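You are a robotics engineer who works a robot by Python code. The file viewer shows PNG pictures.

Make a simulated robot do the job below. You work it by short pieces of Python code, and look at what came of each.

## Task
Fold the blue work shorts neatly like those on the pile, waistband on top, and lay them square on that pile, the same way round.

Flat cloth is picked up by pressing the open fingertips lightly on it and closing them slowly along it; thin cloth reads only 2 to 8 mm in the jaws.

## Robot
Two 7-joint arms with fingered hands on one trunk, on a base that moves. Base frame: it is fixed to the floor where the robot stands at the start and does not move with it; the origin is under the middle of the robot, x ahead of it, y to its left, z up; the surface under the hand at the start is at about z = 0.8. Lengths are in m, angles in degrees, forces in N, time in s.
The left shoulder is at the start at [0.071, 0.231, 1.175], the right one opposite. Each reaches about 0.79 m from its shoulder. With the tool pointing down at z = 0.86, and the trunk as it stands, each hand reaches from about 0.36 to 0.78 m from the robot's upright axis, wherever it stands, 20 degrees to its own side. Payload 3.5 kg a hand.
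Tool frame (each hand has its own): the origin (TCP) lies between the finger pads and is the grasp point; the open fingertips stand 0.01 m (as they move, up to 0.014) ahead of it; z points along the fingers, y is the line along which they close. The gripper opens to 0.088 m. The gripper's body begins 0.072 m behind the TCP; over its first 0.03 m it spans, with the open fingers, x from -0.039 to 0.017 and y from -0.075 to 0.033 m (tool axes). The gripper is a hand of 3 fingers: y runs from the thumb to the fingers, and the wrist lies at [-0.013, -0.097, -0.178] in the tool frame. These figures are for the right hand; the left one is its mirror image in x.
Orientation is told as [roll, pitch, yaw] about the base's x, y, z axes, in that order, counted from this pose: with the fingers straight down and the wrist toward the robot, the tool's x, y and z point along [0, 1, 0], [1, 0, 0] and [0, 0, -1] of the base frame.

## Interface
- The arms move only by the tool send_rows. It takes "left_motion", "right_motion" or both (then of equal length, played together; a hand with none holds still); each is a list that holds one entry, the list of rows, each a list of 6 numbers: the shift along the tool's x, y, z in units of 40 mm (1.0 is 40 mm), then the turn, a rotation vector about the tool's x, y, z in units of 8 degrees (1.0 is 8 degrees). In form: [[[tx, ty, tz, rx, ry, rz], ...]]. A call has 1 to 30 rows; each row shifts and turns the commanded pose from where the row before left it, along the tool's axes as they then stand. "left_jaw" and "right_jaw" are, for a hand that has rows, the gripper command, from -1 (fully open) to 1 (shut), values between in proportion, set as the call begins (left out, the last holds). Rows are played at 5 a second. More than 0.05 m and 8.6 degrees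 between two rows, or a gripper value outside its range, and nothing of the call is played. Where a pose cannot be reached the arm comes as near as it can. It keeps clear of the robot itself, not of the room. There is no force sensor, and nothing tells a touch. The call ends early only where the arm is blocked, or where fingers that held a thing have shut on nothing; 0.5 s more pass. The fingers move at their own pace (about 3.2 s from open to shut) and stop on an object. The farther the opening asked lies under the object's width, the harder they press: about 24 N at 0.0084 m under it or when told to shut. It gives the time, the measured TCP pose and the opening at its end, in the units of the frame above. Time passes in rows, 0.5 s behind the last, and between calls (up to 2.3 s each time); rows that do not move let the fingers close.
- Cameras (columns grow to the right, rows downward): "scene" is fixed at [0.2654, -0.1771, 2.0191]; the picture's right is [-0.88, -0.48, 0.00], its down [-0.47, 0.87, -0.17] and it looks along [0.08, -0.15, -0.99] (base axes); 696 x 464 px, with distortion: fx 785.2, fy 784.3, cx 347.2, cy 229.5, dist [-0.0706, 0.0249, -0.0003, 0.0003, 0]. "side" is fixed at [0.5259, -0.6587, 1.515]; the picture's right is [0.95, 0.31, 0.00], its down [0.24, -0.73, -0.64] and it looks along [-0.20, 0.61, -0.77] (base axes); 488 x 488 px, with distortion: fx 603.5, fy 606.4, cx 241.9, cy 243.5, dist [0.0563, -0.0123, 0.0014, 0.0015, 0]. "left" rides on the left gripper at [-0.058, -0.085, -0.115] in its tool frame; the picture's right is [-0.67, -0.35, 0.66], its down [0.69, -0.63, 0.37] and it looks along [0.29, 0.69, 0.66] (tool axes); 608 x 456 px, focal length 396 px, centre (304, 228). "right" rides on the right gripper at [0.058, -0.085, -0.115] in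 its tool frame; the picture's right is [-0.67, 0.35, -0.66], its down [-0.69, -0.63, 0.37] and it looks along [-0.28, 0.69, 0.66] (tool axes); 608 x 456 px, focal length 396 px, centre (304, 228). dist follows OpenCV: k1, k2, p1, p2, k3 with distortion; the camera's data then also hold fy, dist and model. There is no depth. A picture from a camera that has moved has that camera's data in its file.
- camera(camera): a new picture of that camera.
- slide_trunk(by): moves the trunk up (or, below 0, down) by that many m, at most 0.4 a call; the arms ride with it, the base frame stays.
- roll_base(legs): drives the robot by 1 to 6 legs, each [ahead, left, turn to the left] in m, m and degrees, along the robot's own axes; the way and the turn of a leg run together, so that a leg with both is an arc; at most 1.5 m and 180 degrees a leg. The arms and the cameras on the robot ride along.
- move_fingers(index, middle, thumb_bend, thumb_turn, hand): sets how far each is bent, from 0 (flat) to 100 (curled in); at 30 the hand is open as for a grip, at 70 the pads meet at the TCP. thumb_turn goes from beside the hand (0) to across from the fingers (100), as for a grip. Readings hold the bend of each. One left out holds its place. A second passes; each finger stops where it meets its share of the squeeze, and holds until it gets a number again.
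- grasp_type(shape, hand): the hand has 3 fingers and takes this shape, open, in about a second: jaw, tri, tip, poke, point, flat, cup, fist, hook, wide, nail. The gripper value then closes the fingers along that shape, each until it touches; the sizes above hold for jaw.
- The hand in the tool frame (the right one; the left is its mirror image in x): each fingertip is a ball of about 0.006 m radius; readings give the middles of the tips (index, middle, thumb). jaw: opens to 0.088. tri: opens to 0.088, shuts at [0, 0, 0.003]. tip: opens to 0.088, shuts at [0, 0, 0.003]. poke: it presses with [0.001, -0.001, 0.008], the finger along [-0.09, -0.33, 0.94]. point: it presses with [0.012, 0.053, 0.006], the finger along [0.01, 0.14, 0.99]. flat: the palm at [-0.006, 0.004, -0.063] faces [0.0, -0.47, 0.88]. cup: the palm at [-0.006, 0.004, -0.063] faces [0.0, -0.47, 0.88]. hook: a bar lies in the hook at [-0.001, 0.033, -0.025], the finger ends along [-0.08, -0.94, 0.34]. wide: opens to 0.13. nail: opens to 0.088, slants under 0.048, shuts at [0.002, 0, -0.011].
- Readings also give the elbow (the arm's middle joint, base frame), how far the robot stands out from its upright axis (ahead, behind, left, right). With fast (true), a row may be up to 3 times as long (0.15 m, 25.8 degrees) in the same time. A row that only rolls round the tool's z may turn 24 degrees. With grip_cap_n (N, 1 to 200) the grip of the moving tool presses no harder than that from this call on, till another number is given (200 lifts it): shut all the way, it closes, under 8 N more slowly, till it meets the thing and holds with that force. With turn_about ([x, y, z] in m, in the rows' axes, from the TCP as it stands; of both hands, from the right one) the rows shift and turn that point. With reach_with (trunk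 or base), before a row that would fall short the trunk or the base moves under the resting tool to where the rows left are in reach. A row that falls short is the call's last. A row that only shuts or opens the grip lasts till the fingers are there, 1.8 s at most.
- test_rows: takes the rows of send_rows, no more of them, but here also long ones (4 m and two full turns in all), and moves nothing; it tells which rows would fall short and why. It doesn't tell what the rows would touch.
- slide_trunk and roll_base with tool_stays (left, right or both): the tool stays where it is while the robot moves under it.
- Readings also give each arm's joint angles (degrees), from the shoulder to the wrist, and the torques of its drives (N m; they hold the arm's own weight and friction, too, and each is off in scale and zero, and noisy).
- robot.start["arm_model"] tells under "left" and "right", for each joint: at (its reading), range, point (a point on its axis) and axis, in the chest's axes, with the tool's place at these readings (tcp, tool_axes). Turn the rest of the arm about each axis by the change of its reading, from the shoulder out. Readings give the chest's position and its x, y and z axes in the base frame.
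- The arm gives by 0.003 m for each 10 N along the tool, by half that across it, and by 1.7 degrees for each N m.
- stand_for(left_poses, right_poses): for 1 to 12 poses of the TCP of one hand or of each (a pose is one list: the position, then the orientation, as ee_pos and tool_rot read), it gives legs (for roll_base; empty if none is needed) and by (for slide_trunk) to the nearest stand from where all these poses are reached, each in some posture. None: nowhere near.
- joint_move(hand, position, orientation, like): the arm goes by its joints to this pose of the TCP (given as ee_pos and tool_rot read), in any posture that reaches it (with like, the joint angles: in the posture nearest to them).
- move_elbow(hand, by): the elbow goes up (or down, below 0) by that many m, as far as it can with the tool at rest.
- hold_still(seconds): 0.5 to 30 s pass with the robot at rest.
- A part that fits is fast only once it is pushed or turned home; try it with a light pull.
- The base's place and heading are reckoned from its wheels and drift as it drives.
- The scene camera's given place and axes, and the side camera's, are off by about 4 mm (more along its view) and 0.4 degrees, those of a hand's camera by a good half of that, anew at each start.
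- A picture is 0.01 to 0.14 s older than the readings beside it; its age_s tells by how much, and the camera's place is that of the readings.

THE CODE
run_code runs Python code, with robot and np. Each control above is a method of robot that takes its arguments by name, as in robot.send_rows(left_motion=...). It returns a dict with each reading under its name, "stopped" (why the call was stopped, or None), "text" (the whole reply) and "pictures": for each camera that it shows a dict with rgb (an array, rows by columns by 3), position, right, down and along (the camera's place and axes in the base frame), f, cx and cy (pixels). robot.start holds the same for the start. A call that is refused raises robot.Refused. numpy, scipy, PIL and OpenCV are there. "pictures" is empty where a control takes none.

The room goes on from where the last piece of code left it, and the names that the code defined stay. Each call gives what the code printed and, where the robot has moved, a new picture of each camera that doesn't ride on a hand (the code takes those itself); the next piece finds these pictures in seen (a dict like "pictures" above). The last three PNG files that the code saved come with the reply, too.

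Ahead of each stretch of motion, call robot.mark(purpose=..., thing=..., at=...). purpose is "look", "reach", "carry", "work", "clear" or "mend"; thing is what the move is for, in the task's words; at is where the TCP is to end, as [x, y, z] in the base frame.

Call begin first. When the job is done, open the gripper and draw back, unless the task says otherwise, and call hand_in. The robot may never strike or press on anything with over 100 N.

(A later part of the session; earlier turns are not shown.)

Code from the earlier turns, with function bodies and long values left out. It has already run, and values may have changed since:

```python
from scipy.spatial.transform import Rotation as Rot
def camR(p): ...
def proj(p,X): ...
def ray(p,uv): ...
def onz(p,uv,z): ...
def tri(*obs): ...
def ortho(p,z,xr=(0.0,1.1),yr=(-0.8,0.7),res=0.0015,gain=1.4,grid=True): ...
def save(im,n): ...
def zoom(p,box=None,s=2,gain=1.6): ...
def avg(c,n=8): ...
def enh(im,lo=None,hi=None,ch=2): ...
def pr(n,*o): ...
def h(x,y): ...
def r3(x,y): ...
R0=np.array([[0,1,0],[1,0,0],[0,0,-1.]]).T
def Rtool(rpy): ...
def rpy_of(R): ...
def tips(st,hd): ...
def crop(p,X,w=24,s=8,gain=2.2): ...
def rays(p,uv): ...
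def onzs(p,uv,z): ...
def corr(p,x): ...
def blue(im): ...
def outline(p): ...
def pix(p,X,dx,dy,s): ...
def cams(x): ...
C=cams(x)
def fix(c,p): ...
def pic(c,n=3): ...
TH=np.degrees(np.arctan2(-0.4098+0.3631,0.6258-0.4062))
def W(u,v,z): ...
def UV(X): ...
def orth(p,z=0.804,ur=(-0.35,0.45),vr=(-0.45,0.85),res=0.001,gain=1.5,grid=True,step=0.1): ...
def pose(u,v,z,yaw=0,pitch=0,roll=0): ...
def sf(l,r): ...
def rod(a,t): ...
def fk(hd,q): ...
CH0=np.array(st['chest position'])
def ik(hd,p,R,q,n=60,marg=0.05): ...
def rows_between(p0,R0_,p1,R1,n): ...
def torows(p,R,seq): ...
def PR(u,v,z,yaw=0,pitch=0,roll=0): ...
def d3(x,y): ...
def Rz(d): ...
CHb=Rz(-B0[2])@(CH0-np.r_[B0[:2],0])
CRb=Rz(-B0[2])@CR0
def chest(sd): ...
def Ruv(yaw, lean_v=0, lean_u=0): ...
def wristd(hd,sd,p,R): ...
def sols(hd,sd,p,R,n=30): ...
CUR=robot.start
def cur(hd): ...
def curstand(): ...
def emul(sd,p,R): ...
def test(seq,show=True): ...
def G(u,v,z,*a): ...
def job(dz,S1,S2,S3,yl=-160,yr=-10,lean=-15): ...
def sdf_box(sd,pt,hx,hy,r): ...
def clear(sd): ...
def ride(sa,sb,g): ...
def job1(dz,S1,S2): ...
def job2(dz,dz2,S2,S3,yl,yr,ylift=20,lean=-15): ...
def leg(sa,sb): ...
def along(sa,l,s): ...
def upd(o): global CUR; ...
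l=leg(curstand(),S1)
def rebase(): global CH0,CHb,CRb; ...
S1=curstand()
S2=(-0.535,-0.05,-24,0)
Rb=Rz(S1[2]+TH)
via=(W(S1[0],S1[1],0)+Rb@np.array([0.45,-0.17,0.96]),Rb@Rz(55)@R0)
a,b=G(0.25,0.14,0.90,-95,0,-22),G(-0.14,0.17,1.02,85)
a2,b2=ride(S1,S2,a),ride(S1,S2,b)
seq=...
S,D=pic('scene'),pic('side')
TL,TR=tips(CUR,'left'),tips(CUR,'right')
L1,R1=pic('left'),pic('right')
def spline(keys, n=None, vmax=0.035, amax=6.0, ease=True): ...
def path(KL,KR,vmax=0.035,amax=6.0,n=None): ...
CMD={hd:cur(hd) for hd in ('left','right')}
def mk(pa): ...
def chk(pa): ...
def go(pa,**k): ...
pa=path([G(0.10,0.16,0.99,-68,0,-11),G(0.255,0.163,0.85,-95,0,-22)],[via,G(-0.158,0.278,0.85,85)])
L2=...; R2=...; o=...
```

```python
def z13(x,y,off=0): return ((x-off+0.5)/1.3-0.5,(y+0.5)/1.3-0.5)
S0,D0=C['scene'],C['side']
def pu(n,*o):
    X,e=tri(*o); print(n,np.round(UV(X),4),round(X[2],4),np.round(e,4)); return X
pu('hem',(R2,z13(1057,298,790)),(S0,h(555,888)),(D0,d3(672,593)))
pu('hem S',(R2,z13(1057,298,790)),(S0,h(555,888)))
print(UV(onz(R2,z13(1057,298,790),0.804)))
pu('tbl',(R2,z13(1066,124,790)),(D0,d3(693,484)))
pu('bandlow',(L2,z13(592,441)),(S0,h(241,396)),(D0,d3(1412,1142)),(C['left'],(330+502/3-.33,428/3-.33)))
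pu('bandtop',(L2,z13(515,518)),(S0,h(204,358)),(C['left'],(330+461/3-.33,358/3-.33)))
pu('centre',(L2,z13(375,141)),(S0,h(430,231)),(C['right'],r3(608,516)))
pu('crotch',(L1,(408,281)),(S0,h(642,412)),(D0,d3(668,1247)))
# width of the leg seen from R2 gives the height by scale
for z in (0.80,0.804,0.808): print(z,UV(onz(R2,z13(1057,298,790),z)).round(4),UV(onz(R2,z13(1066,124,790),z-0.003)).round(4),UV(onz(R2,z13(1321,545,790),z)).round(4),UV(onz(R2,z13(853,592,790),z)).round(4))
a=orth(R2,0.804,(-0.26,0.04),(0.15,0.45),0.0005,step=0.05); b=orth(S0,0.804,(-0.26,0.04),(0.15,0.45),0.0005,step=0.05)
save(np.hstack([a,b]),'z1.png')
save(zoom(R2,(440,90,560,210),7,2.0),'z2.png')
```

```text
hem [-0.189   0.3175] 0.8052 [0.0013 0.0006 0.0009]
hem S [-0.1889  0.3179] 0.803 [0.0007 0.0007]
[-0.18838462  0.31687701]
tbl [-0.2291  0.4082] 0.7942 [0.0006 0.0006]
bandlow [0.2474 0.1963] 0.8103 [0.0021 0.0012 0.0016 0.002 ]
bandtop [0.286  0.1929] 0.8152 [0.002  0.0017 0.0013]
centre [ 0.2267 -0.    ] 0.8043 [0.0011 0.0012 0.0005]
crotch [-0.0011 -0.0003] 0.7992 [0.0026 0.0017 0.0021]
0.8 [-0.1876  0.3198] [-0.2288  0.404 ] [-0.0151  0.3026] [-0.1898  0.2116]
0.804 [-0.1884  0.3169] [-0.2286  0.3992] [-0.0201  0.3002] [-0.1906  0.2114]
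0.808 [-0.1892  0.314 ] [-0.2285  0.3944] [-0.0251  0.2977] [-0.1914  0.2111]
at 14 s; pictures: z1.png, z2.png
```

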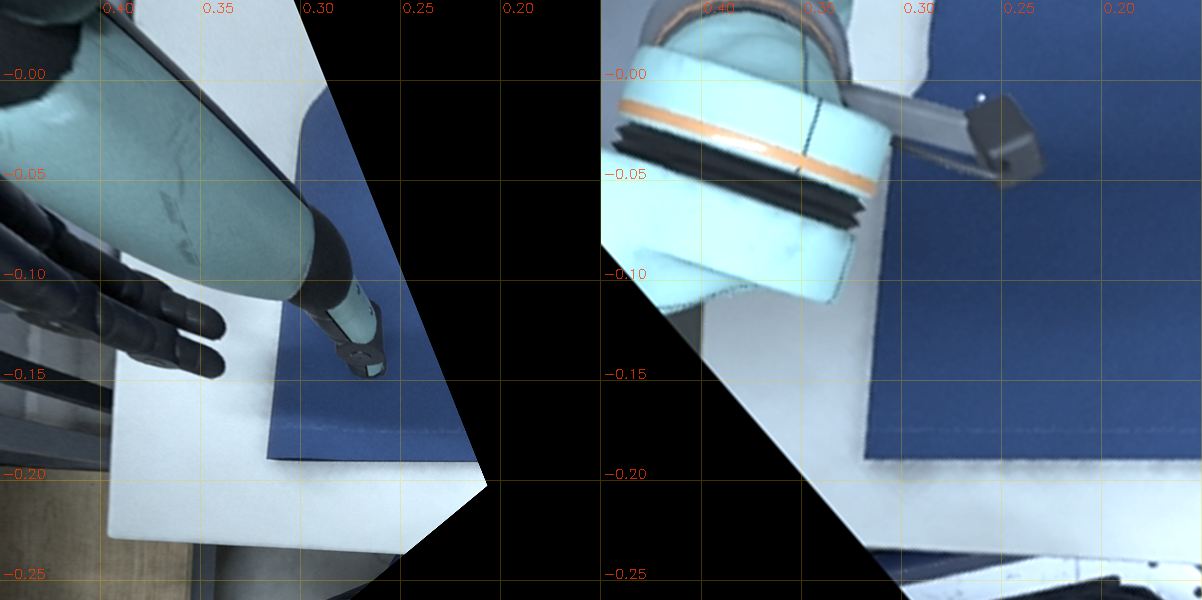

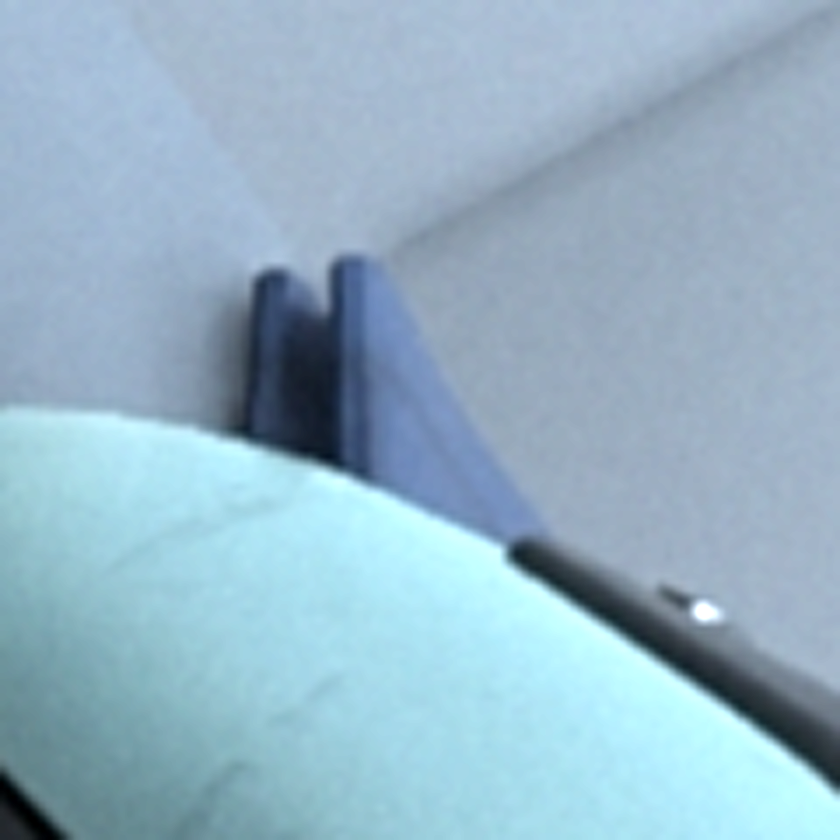

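```python
gA=G(0.259,0.158,0.8095,-95,4.5,-22); gB=G(-0.158,0.276,0.8095,85,-1.7,0)
for hd,g in (('left',gA),('right',gB)):
    T=g[0]+np.array(CUR[hd+'_fingertips'])@g[1].T; print(np.round(np.c_[UV(T),T[:,2]],4).tolist())
def lin(hd,g,fr):
    p0,R0_=CMD[hd]; rv=Rot.from_matrix(R0_.T@g[1]).as_rotvec()
    return [(p0+(g[0]-p0)*f,R0_@Rot.from_rotvec(rv*min(1,f*1.3)).as_matrix()) for f in fr]
fr=[0.2,0.45,0.67,0.82,0.92,0.97,1.0]
pa={'left':lin('left',gA,fr),'right':lin('right',gB,fr)}
if chk(pa):
    o=go(pa)
    L3,R3=pic('left'),pic('right')
    save(np.hstack([zoom(L3,None,1.3,1.6),zoom(R3,None,1.3,1.6)]),'z2.png')
```

```text
[[0.2524, 0.1297, 0.806], [0.2651, 0.1282, 0.8117], [0.2626, 0.188, 0.8066]]
[[-0.161, 0.3057, 0.806], [-0.1459, 0.3047, 0.8071], [-0.1606, 0.2463, 0.8064]]
7 rows ['every row is in reach']
t 15.5 stopped None stand [ -0.503   0.319 -28.294  -0.   ]
left [0.2587 0.1594] 0.8118 [22.2, -2.1, -108.2] w 0.0459 q [82.0, 44.3, -65.4, 45.6, 120.8, -50.3, -56.5]
right [-0.159   0.2773] 0.8119 [0.2, -1.4, 73.0] w 0.0456 q [77.6, 21.7, -68.0, 107.1, 99.9, -72.5, 0.9]
left err mm [-0.   1.4  2.3] tips [[0.2522, 0.1311, 0.8082], [0.2648, 0.1296, 0.8139], [0.2622, 0.1894, 0.809]] bend [49.0, 49.0, 50.0, 100.0] tq [13.24, 2.74, 4.52, 1.45, 0.04, 0.15, -0.09]
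right err mm [-0.7  1.5  2.4] tips [[-0.162, 0.307, 0.8082], [-0.1468, 0.306, 0.8093], [-0.1616, 0.2476, 0.809]] bend [49.0, 49.0, 51.0, 100.0] tq [9.49, 1.0, 5.34, 1.71, 0.1, -0.06, -0.06]
at 16 s; pictures: scene, side, z2.png
```

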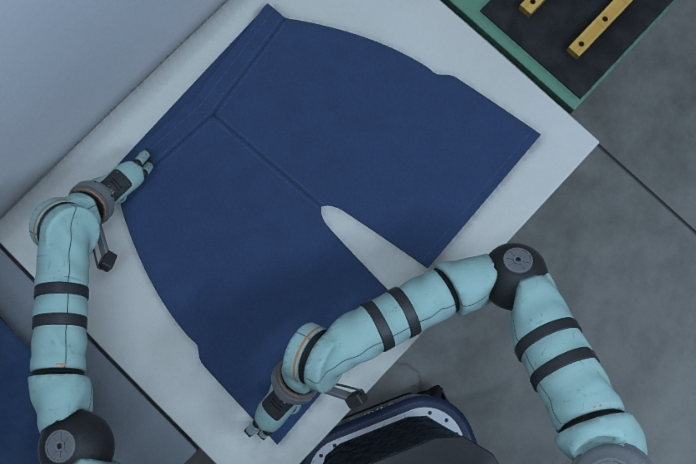

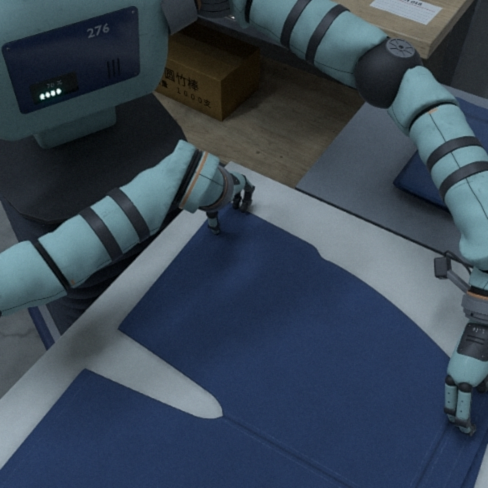

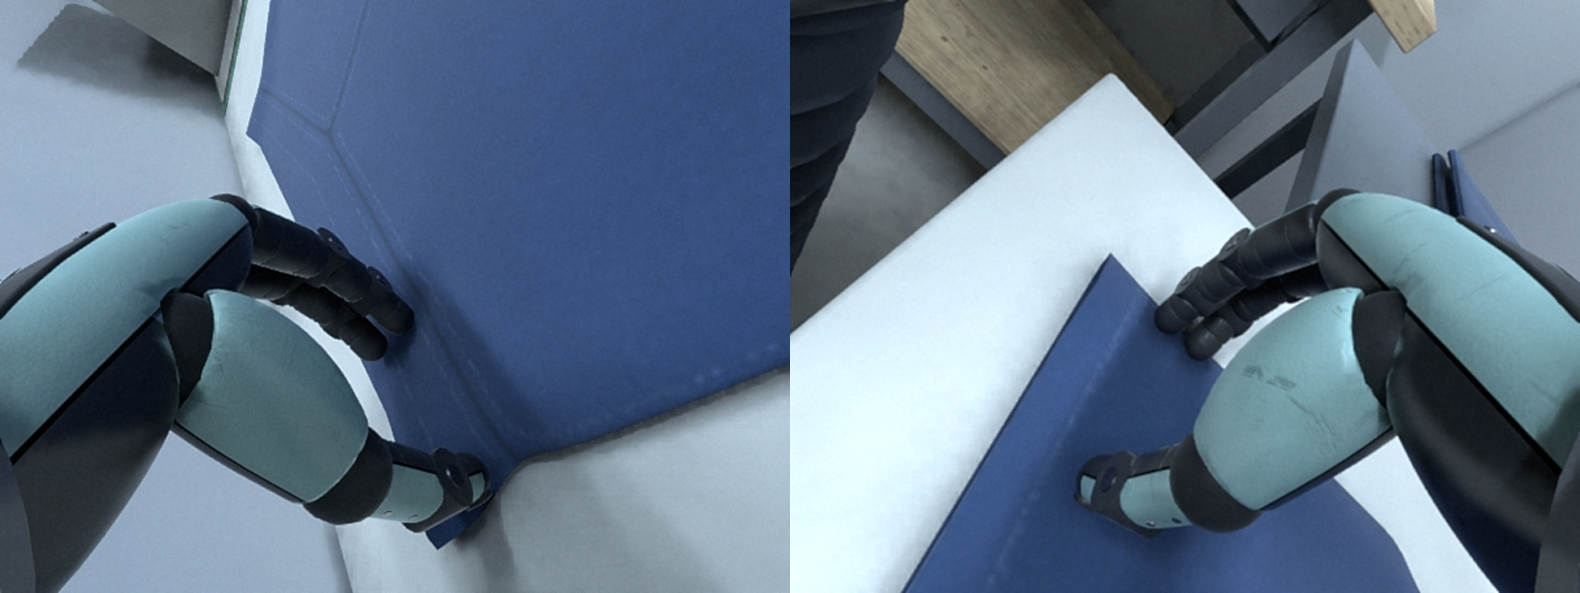

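```python
gA2=G(0.257,0.138,0.8097,-95,3,-22); gB2=G(-0.1595,0.256,0.8093,85,-1,0)
fr=list(np.linspace(0,1,9)[1:])+[1,1,1]
pa={'left':lin('left',gA2,fr),'right':lin('right',gB2,fr)}
robot.mark(purpose='reach',thing='blue work shorts',at=list(map(float,gA2[0])))
o=go(pa,left_jaw=1,right_jaw=1)
L3,R3=pic('left'),pic('right')
save(np.hstack([zoom(L3,None,1.3,1.6),zoom(R3,None,1.3,1.6)]),'z2.png')
```

```text
t 18.2 stopped None stand [ -0.503   0.319 -28.294  -0.   ]
left [0.2565 0.1371] 0.8135 [22.0, -1.4, -107.8] w 0.0 q [84.2, 39.9, -65.9, 40.5, 120.0, -51.3, -55.5]
right [-0.1609  0.2567] 0.8116 [0.2, -1.3, 73.0] w 0.0 q [76.8, 25.0, -67.3, 108.8, 101.4, -72.7, -0.9]
left err mm [-0.7 -0.8  3.8] tips [[0.2532, 0.1339, 0.8078], [0.2649, 0.1332, 0.8124], [0.2589, 0.1481, 0.8093]] bend [69.0, 70.0, 70.0, 100.0] tq [11.33, 3.99, 2.52, 0.76, -0.49, -0.21, -0.05]
right err mm [-1.2  1.   2.3] tips [[-0.1656, 0.2594, 0.8087], [-0.1523, 0.2591, 0.8085], [-0.1605, 0.2479, 0.8093]] bend [70.0, 71.0, 67.0, 100.0] tq [8.29, 1.27, 4.6, 2.25, 0.07, -0.08, -0.01]
at 18 s; pictures: scene, side, z2.png
```

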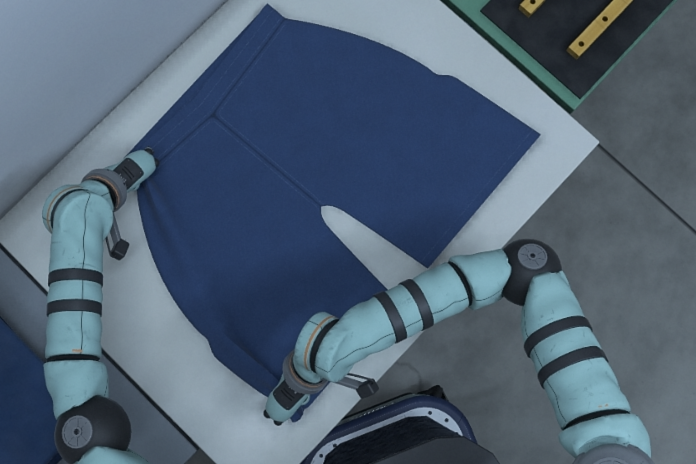

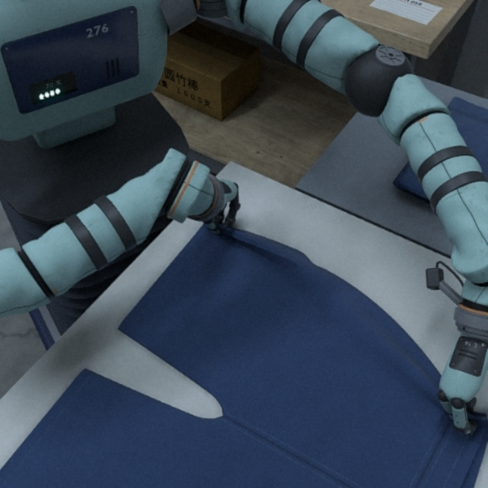

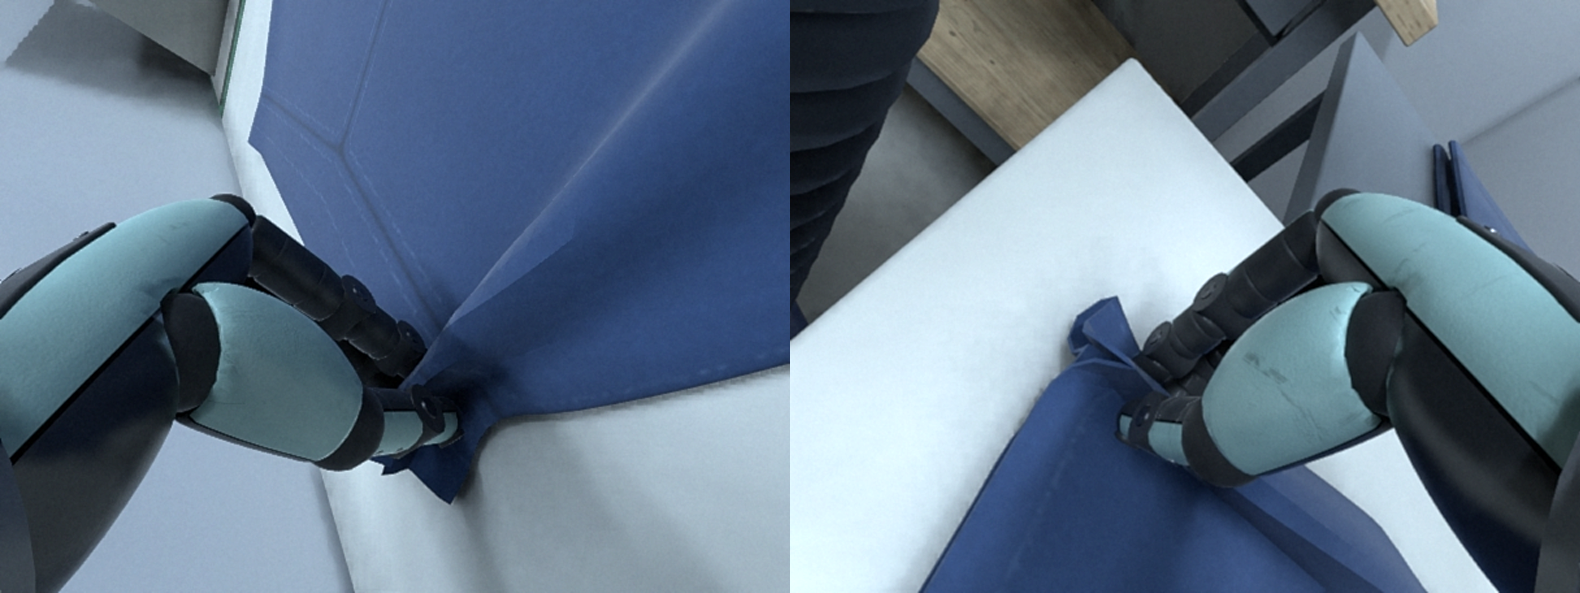

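```python
foot=[(-0.208,v) for v in np.arange(0.31,0.381,0.01)]
def cf(sd): return round(min(sdf_box(sd,p,0.225,0.2,0.05) for p in foot),3)
S1=curstand(); Sm=(-0.532,0.285,-26,0); S2=(-0.508,0.005,-23,0)
l1,l2=leg(S1,Sm),leg(Sm,S2)
print(l1,l2,[cf(along(S1,l1,s)) for s in np.linspace(0,1,5)],[cf(along(Sm,l2,s)) for s in np.linspace(0,1,11)],clear(S2))
a,b=G(0.254,0.118,0.872,-95,0,-22),G(-0.15,0.15,1.005,85,-5)
print('AB',np.linalg.norm(a[0]-b[0]),np.linalg.norm(gA2[0]-gB2[0]))
for s in (Sm,S2): print(UV(ride(S1,s,a)[0]),UV(ride(S1,s,b)[0]))
seq=[(S1,G(0.256,0.133,0.84,-95,2,-22),G(-0.156,0.232,0.91,85,-2)),(S1,a,b),
     (S2,G(0.257,-0.13,0.82,-85,-15,-25),G(-0.159,-0.25,0.82,95,-25)),
     (S2,G(0.257,-0.19,0.82,-80,0,-25),G(-0.159,-0.33,0.82,95,-25))]
print([ (round(float(wristd('left',s[0],*s[1])),3),round(float(wristd('right',s[0],*s[2])),2)) for s in seq])
o=test(seq)
```

```text
[-0.010251748781548914, -0.0431331288194334, 2.2943636778571275] [0.13796893830794135, -0.2448644883088733, 3.0000000000000004] [np.float64(0.02), np.float64(0.028), np.float64(0.036), np.float64(0.043), np.float64(0.051)] [np.float64(0.051), np.float64(0.05), np.float64(0.05), np.float64(0.057), np.float64(0.07), np.float64(0.087), np.float64(0.107), np.float64(0.128), np.float64(0.151), np.float64(0.174), np.float64(0.198)] (np.float64(0.044), np.float64(0.222), np.float64(0.579))
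AB 0.4265313587533746 0.43289306993760013
[0.23262661 0.11477264] [-0.17233059  0.13057345]
[ 0.26448773 -0.1249766 ] [-0.14074144 -0.13039127]
[(0.574, 0.38), (0.578, 0.4), (0.574, 0.43), (0.582, 0.47)]
every row is in reach
at 18 s; pictures: scene, side
```

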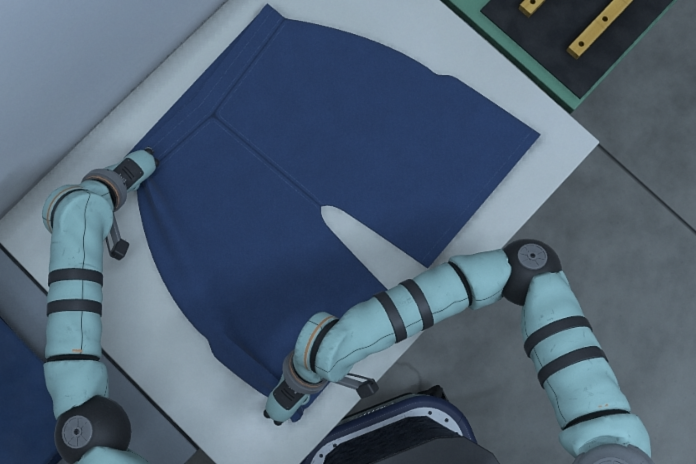

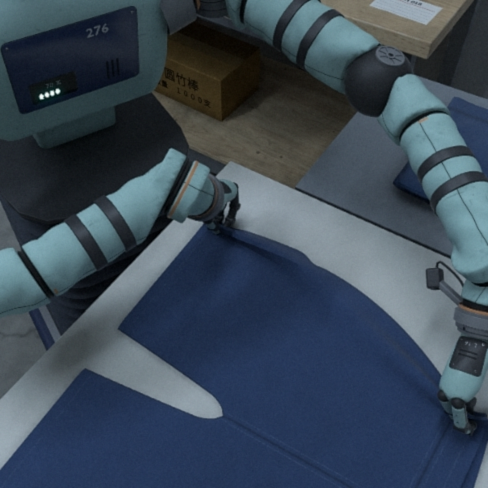

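```python
a,b=G(0.253,0.116,0.87,-95,0,-22),G(-0.151,0.155,0.997,85,-5)
pa=path([G(0.256,0.134,0.838,-95,2,-22),a],[G(-0.156,0.236,0.90,85,-2),b],vmax=0.022)
if chk(pa):
    robot.mark(purpose='work',thing='blue work shorts',at=list(map(float,W(0.257,-0.13,0.82))))
    o=go(pa)
    L3,R3=pic('left'),pic('right')
    save(np.hstack([zoom(L3,None,1.3,1.6),zoom(R3,None,1.3,1.6)]),'z2.png')
```

```text
13 rows ['every row is in reach']
t 22.0 stopped None stand [ -0.503   0.319 -28.294  -0.   ]
left [0.2531 0.1167] 0.8694 [21.8, 1.9, -106.9] w 0.0 q [91.7, 39.6, -68.4, 41.3, 117.3, -58.0, -44.4]
right [-0.1512  0.1568] 0.997 [0.8, -5.2, 72.9] w 0.0 q [90.5, 44.2, -49.9, 110.1, 138.4, -85.9, -3.6]
left err mm [ 0.2  0.7 -0.6] tips [[0.2499, 0.1138, 0.8635], [0.2616, 0.113, 0.8681], [0.2553, 0.128, 0.8659]] bend [69.0, 71.0, 70.0, 100.0] tq [16.38, 3.1, 5.5, 1.37, 0.14, 0.34, -0.08]
right err mm [0.2 1.8 0. ] tips [[-0.1556, 0.161, 0.9945], [-0.1406, 0.1595, 0.9931], [-0.1508, 0.1481, 0.9941]] bend [70.0, 71.0, 67.0, 100.0] tq [10.83, 3.39, 7.73, 0.13, 0.25, 0.5, 0.04]
at 22 s; pictures: scene, side, z2.png
```

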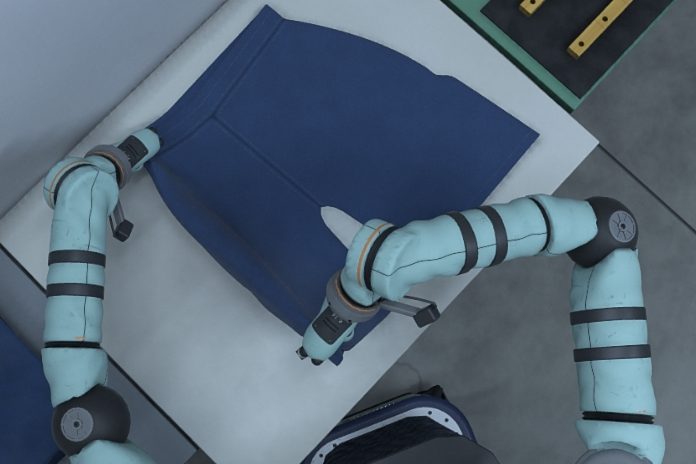

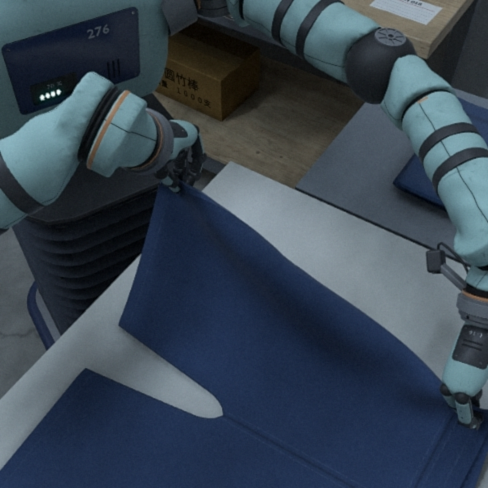

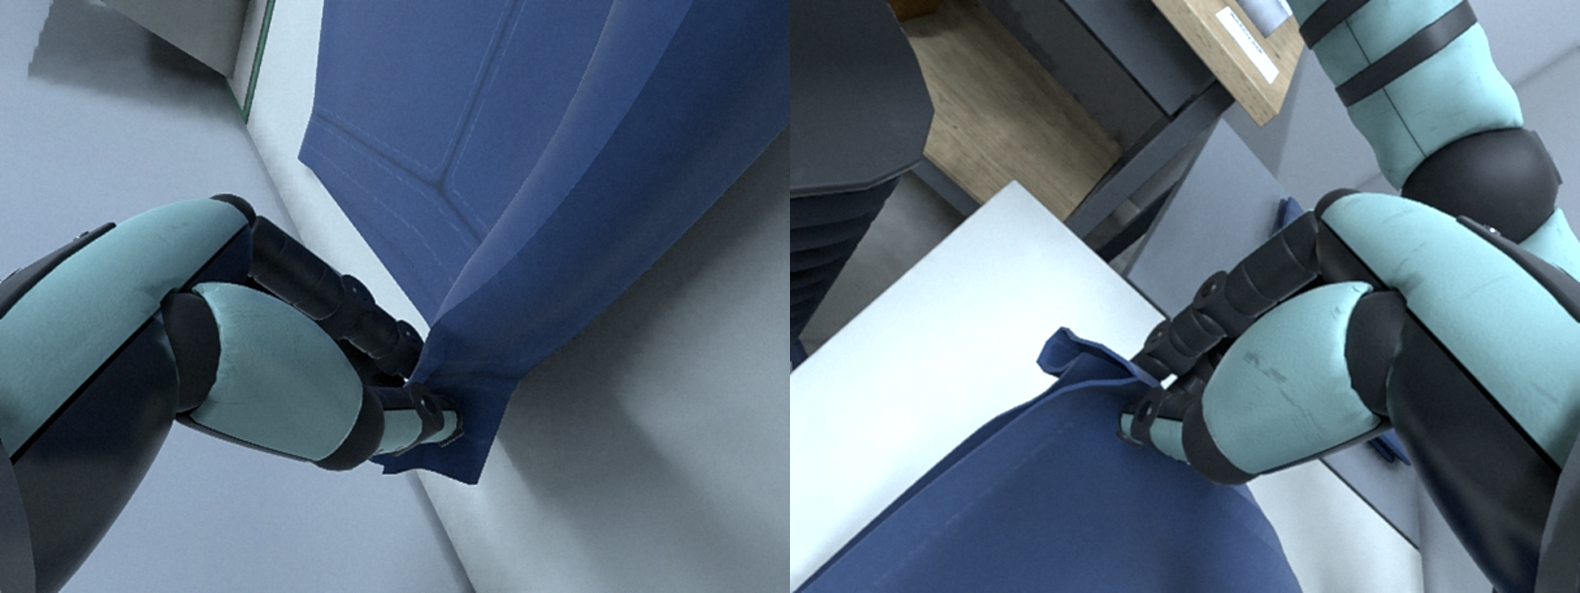

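```python
save(np.hstack([zoom(R3,(130,200,350,400),4,2.2),zoom(L3,(250,220,450,420),4,2.2)]),'z1.png')
robot.mark(purpose='work',thing='blue work shorts',at=list(map(float,W(0.263,-0.125,0.87))))
o=upd(robot.roll_base(legs=[l1,l2]))
CMD={hd:cur(hd) for hd in CMD}
L4,R4=pic('left'),pic('right')
save(np.hstack([zoom(L4,None,1.3,1.6),zoom(R4,None,1.3,1.6)]),'z2.png')
```

```text
t 25.3 stopped None stand [-5.0800e-01  1.1000e-02 -2.3194e+01 -0.0000e+00]
left [ 0.2629 -0.1256] 0.8696 [21.8, 1.9, -101.4] w 0.0 q [91.7, 39.8, -68.6, 41.7, 116.9, -57.7, -43.7]
right [-0.1439 -0.1225] 0.9967 [0.8, -5.2, 78.1] w 0.0 q [90.4, 44.2, -49.9, 110.3, 138.4, -85.8, -3.6]
at 25 s; pictures: scene, side, z1.png, z2.png
```

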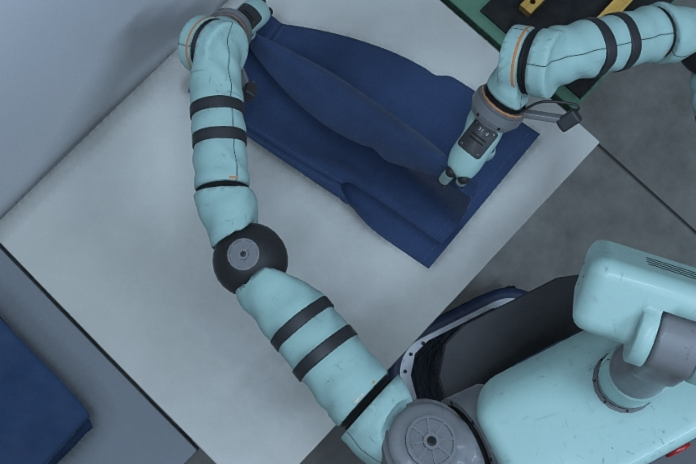

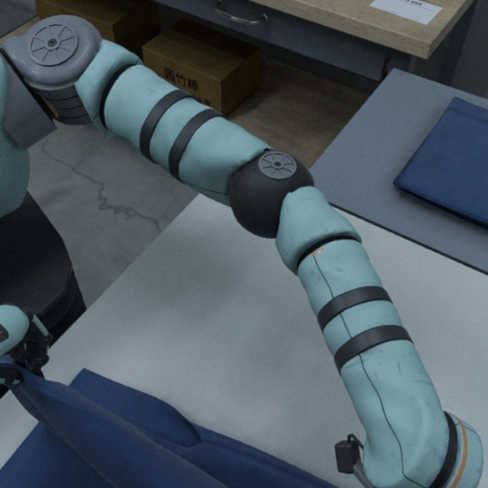

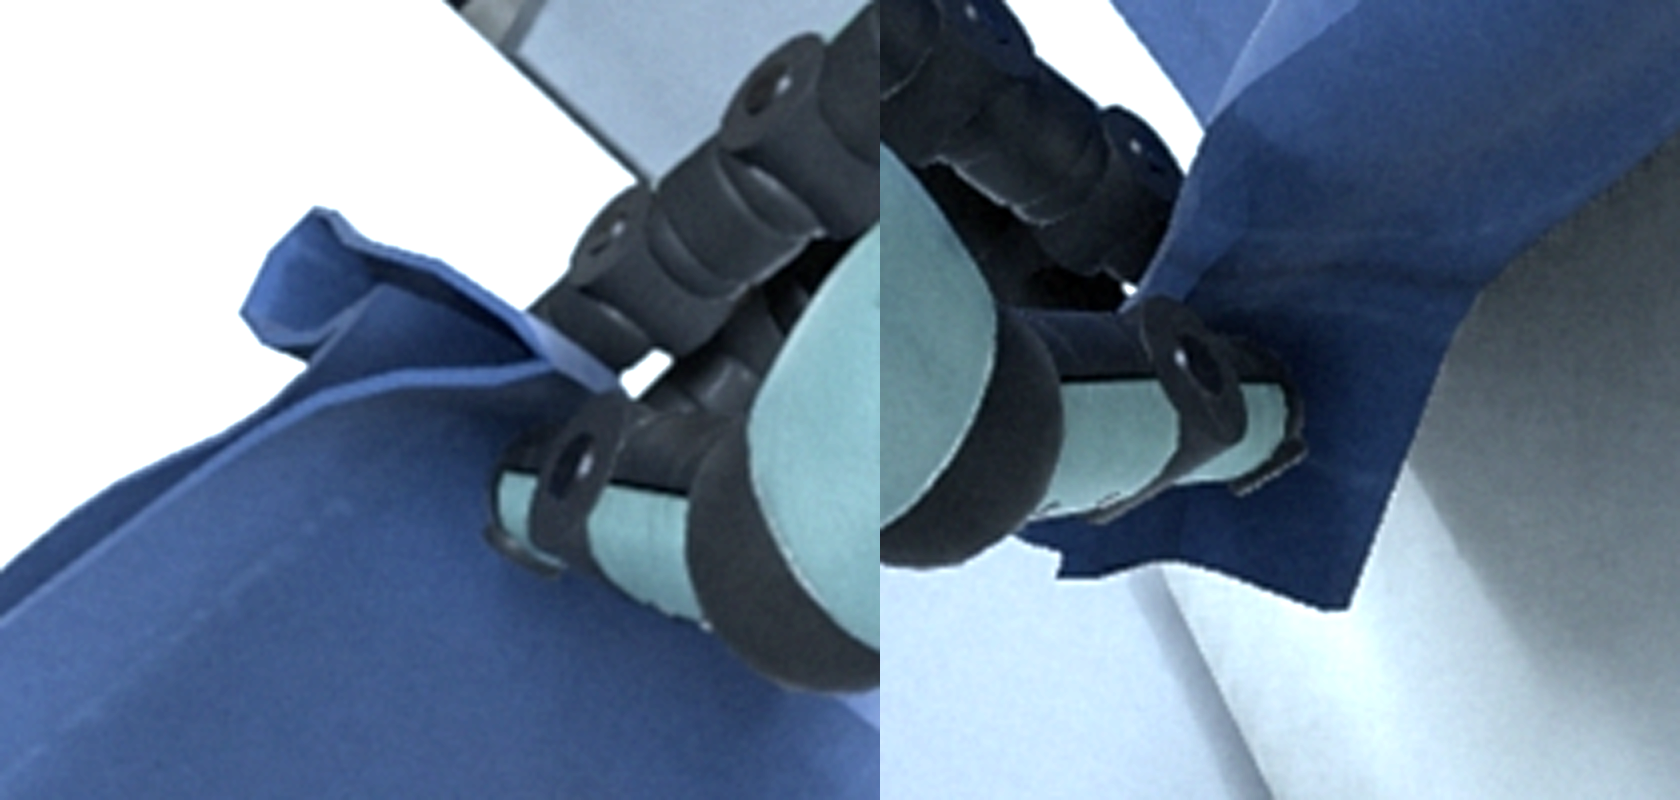

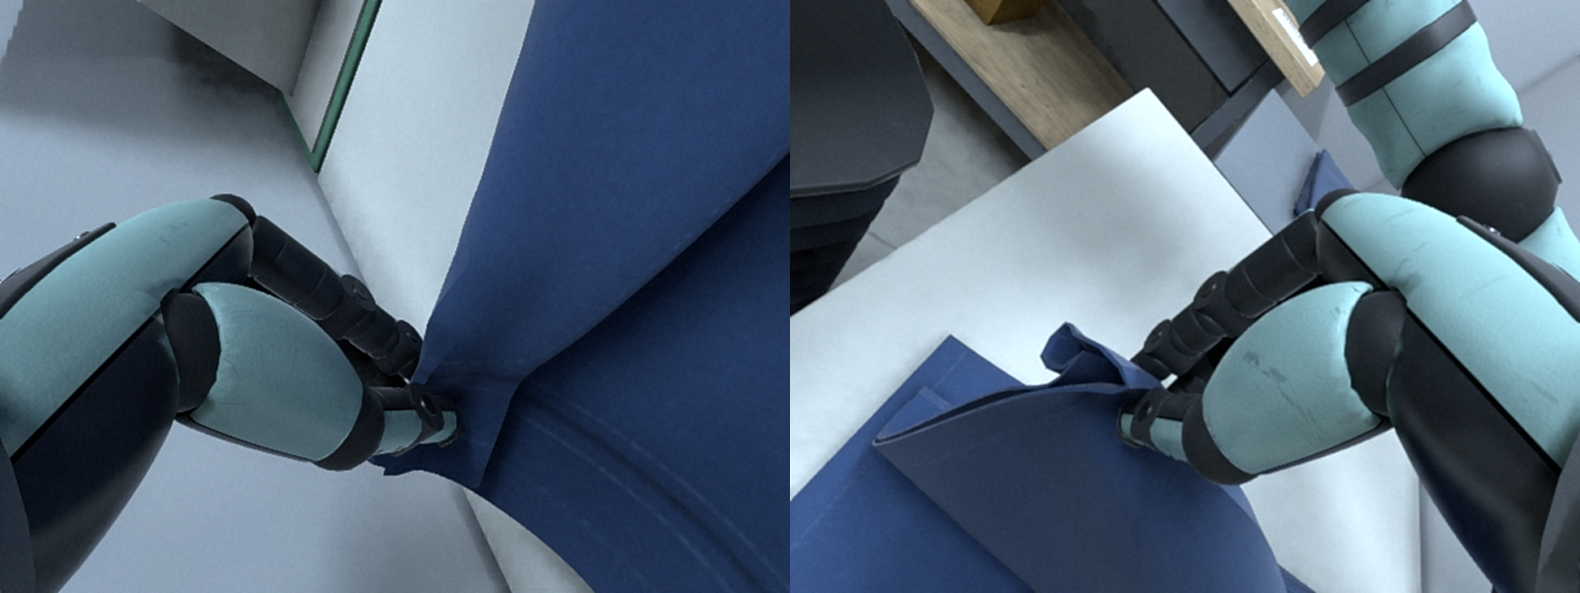

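```python
S=pic('scene')
print('R inner',UV(onz(R4,z13(950,335,790),0.803)),'tail',UV(onz(R4,z13(920,388,790),0.808)),'roll',UV(onz(R4,z13(878,442,790),0.812)),'tbl',UV(onz(R4,z13(1147,88,790),0.8)))
save(orth(S,0.806,(-0.3,0.4),(-0.45,0.15),0.0007,2.0,step=0.05),'z1.png')
save(zoom(R4,(0,220,330,456),4,2.2),'z2.png')
```

```text
R inner [-0.19247616 -0.03179337] tail [-0.18416689 -0.0722981 ] roll [-0.18140181 -0.10929497] tbl [-0.22994947  0.40663486]
at 25 s; pictures: z1.png, z2.png
```

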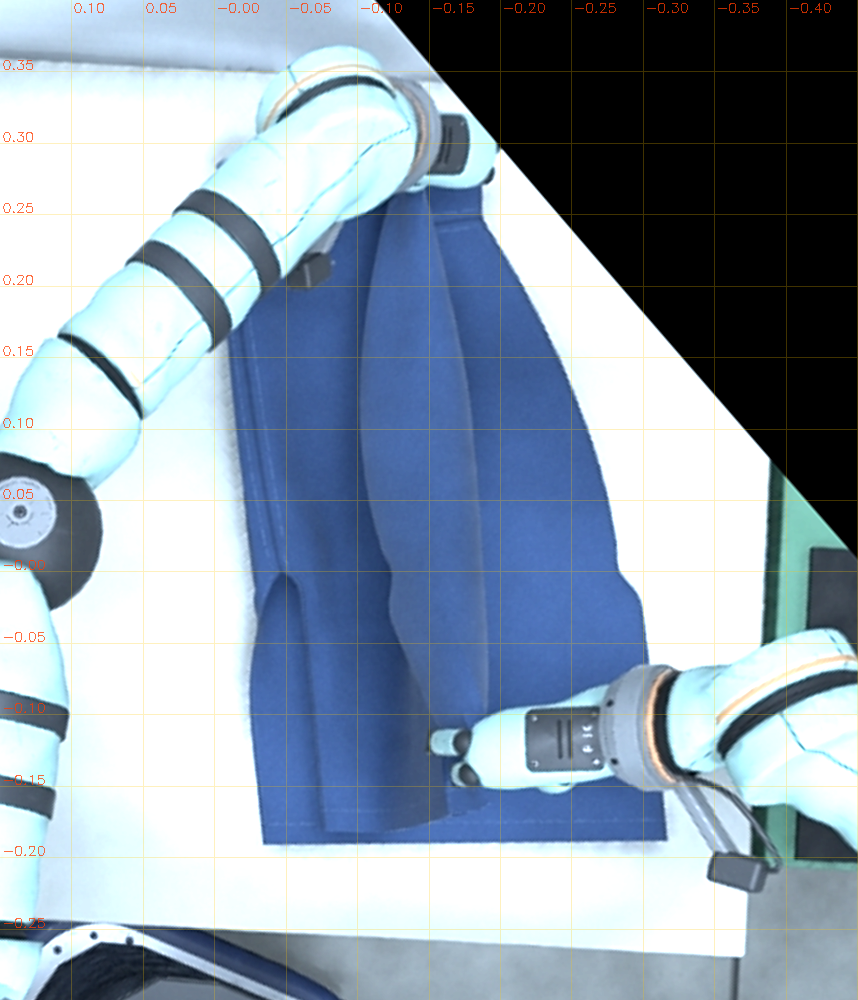

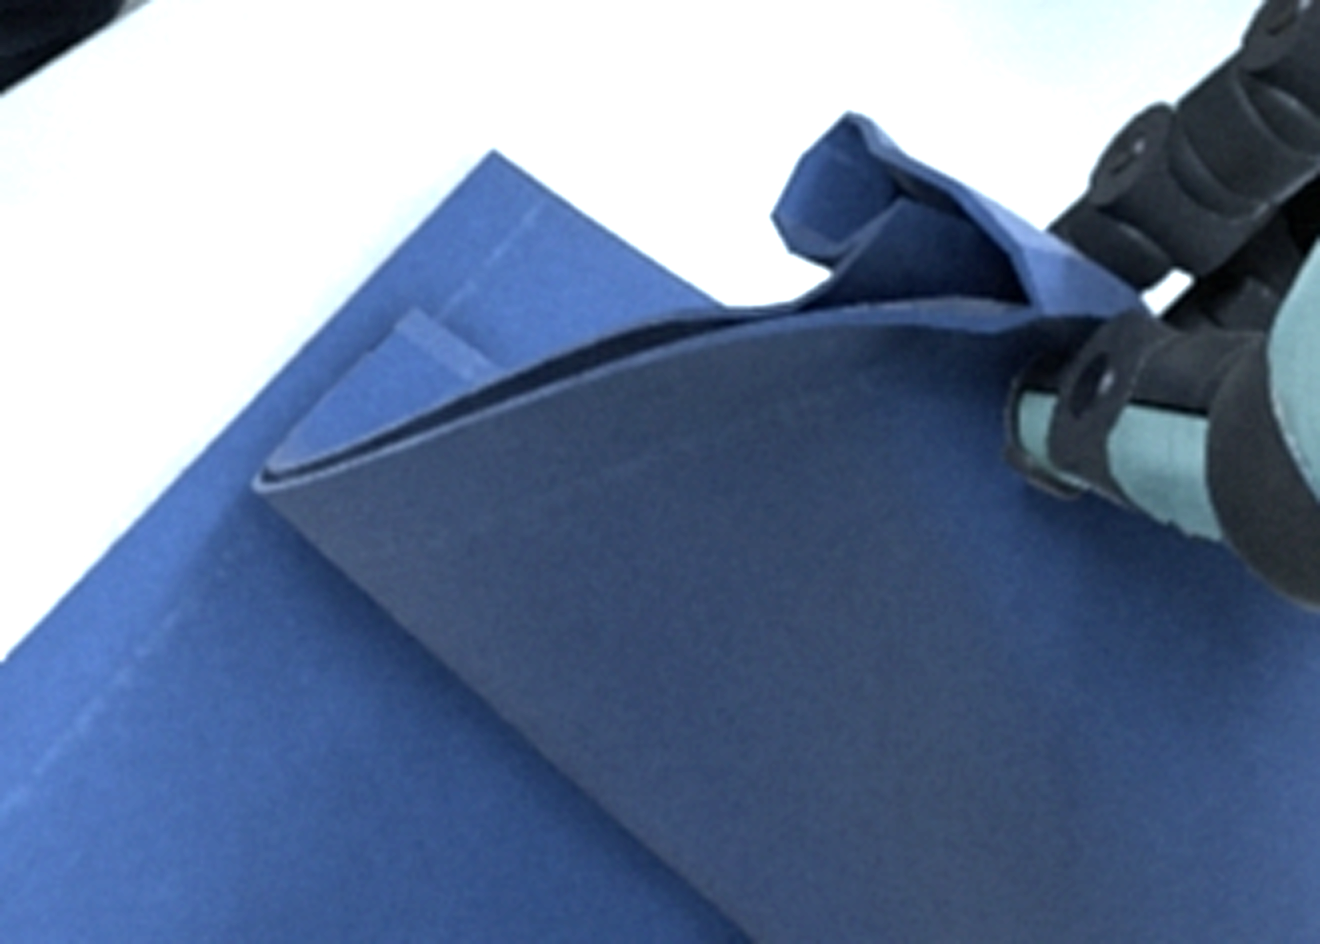

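```python
a,b=G(0.256,-0.012,0.931,-90,-5,-23),G(-0.158,-0.004,1.049,90,-5)
pa=path([G(0.258,-0.07,0.908,-90,-3,-22),a],[G(-0.152,-0.065,1.032,90,-5),b],vmax=0.02)
if chk(pa):
    robot.mark(purpose='mend',thing='blue work shorts',at=list(map(float,b[0])))
    o=go(pa)
    S=pic('scene');R4=pic('right')
    save(orth(S,0.806,(-0.3,0.4),(-0.45,0.15),0.0007,2.0,step=0.05),'z1.png')
    save(np.hstack([zoom(pic('left'),None,1.3,1.8),zoom(R4,None,1.3,1.8)]),'z2.png')
```

```text
9 rows ['every row is in reach']
t 28.3 stopped None stand [-5.0800e-01  1.1000e-02 -2.3194e+01 -0.0000e+00]
left [ 0.2556 -0.0123] 0.9313 [23.0, 4.8, -100.0] w 0.0 q [90.3, 62.1, -66.8, 65.4, 117.5, -64.5, -35.2]
right [-0.1575 -0.0044] 1.049 [0.2, -5.0, 78.2] w 0.0 q [105.7, 29.4, -53.4, 105.4, 132.6, -79.5, 9.7]
left err mm [-0.5 -0.2  0.3] tips [[0.2528, -0.0152, 0.9252], [0.2645, -0.0149, 0.93], [0.2565, -0.0007, 0.9284]] bend [69.0, 71.0, 70.0, 100.0] tq [14.72, 4.4, 6.97, 1.29, -0.05, 0.47, -0.07]
right err mm [ 0.4 -0.5  0. ] tips [[-0.1623, -0.0005, 1.0464], [-0.1472, -0.0007, 1.0452], [-0.1563, -0.0129, 1.0461]] bend [70.0, 71.0, 67.0, 100.0] tq [10.65, 3.16, 7.96, -0.96, 0.15, 0.43, -0.01]
at 30 s; pictures: scene, side, z1.png, z2.png
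```

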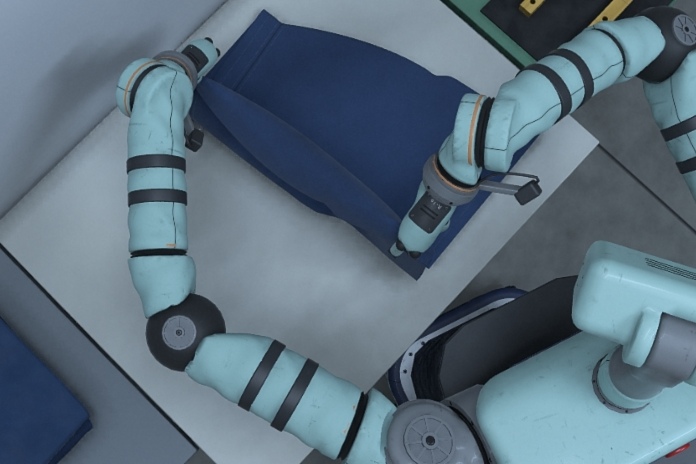

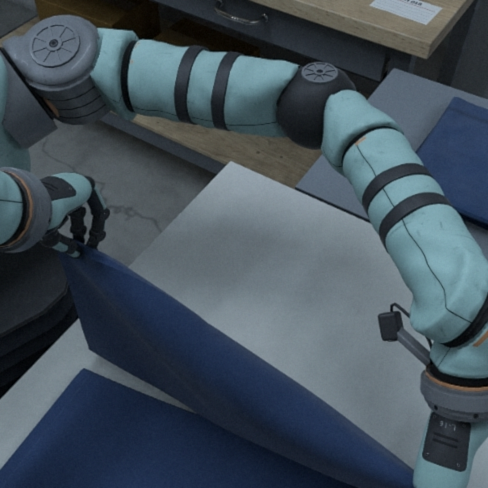

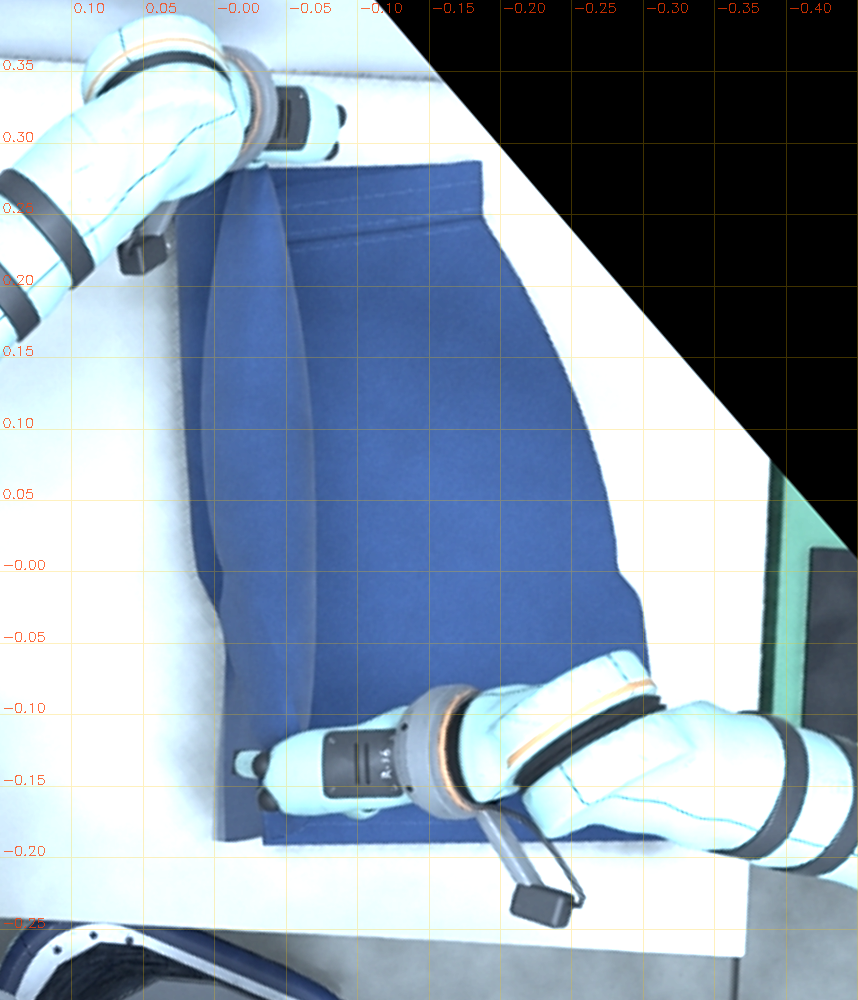

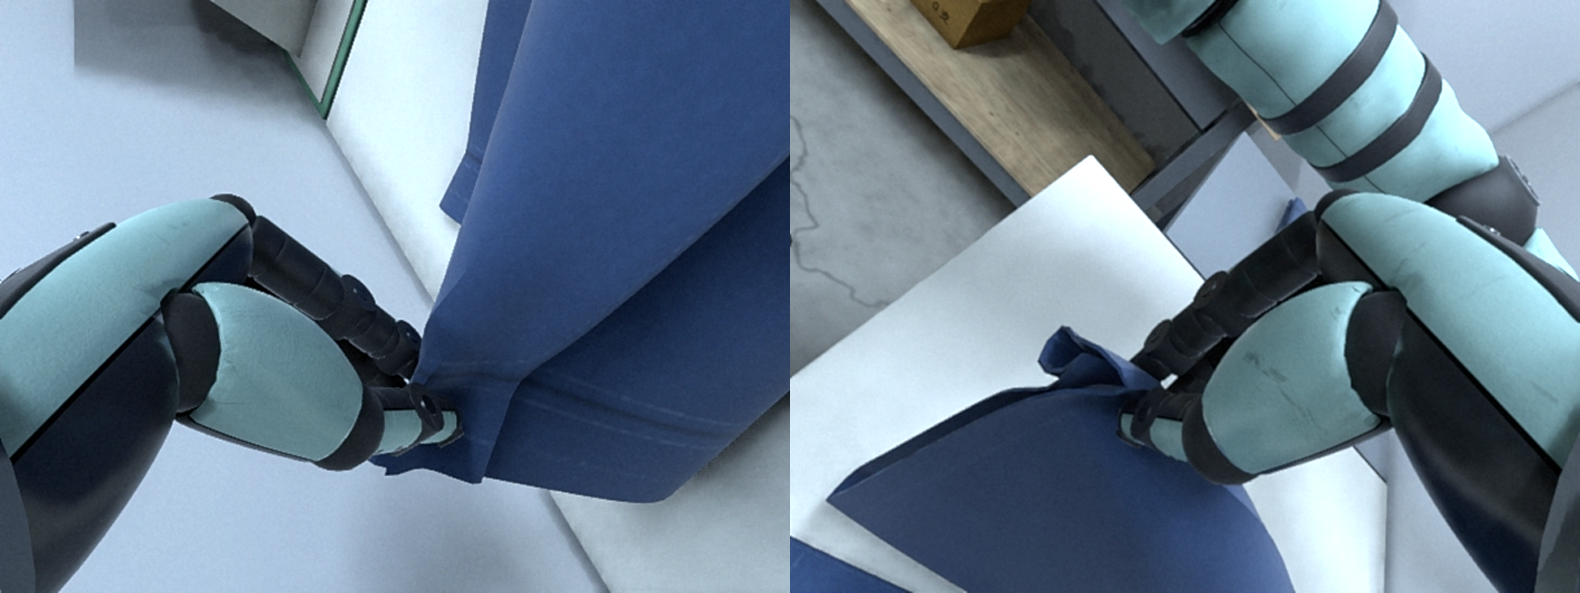

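```python
a,b=G(0.255,-0.121,0.826,-86,-16,-25),G(-0.159,-0.244,0.828,95,-26)
pa=path([G(0.256,-0.03,0.915,-89,-7,-23),a],[G(-0.159,-0.04,1.022,91,-8),b],vmax=0.022)
if chk(pa):
    robot.mark(purpose='work',thing='blue work shorts',at=list(map(float,b[0])))
    o=go(pa)
    S=pic('scene');R4=pic('right');L4=pic('left')
    save(orth(S,0.806,(-0.3,0.4),(-0.45,0.15),0.0007,2.0,step=0.05),'z1.png')
    save(np.hstack([zoom(L4,None,1.3,1.8),zoom(R4,None,1.3,1.8)]),'z2.png')
```

```text
19 rows ['every row is in reach']
t 34.6 stopped None stand [-5.0800e-01  1.1000e-02 -2.3194e+01 -2.0000e-03]
left [ 0.2553 -0.1211] 0.8262 [26.9, 12.4, -91.4] w 0.0 q [92.7, 37.4, -78.8, 47.0, 97.7, -55.1, -20.3]
right [-0.1591 -0.244 ] 0.828 [-2.2, -25.9, 83.5] w 0.0 q [51.0, 50.2, -38.1, 99.4, 148.4, -91.2, -49.7]
left err mm [ 0.2 -0.1  0.2] tips [[0.2532, -0.1234, 0.8196], [0.2645, -0.1222, 0.8251], [0.2546, -0.1091, 0.8249]] bend [69.0, 71.0, 70.0, 100.0] tq [15.98, 3.85, 5.59, 0.72, -0.15, 0.27, -0.06]
right err mm [-0.1 -0.   0. ] tips [[-0.1641, -0.2399, 0.8268], [-0.1491, -0.2385, 0.8261], [-0.1572, -0.2509, 0.8223]] bend [70.0, 71.0, 68.0, 100.0] tq [9.65, 4.76, 6.9, 3.35, 0.34, 0.27, 0.03]
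at 35 s; pictures: scene, side, z1.png, z2.png
```

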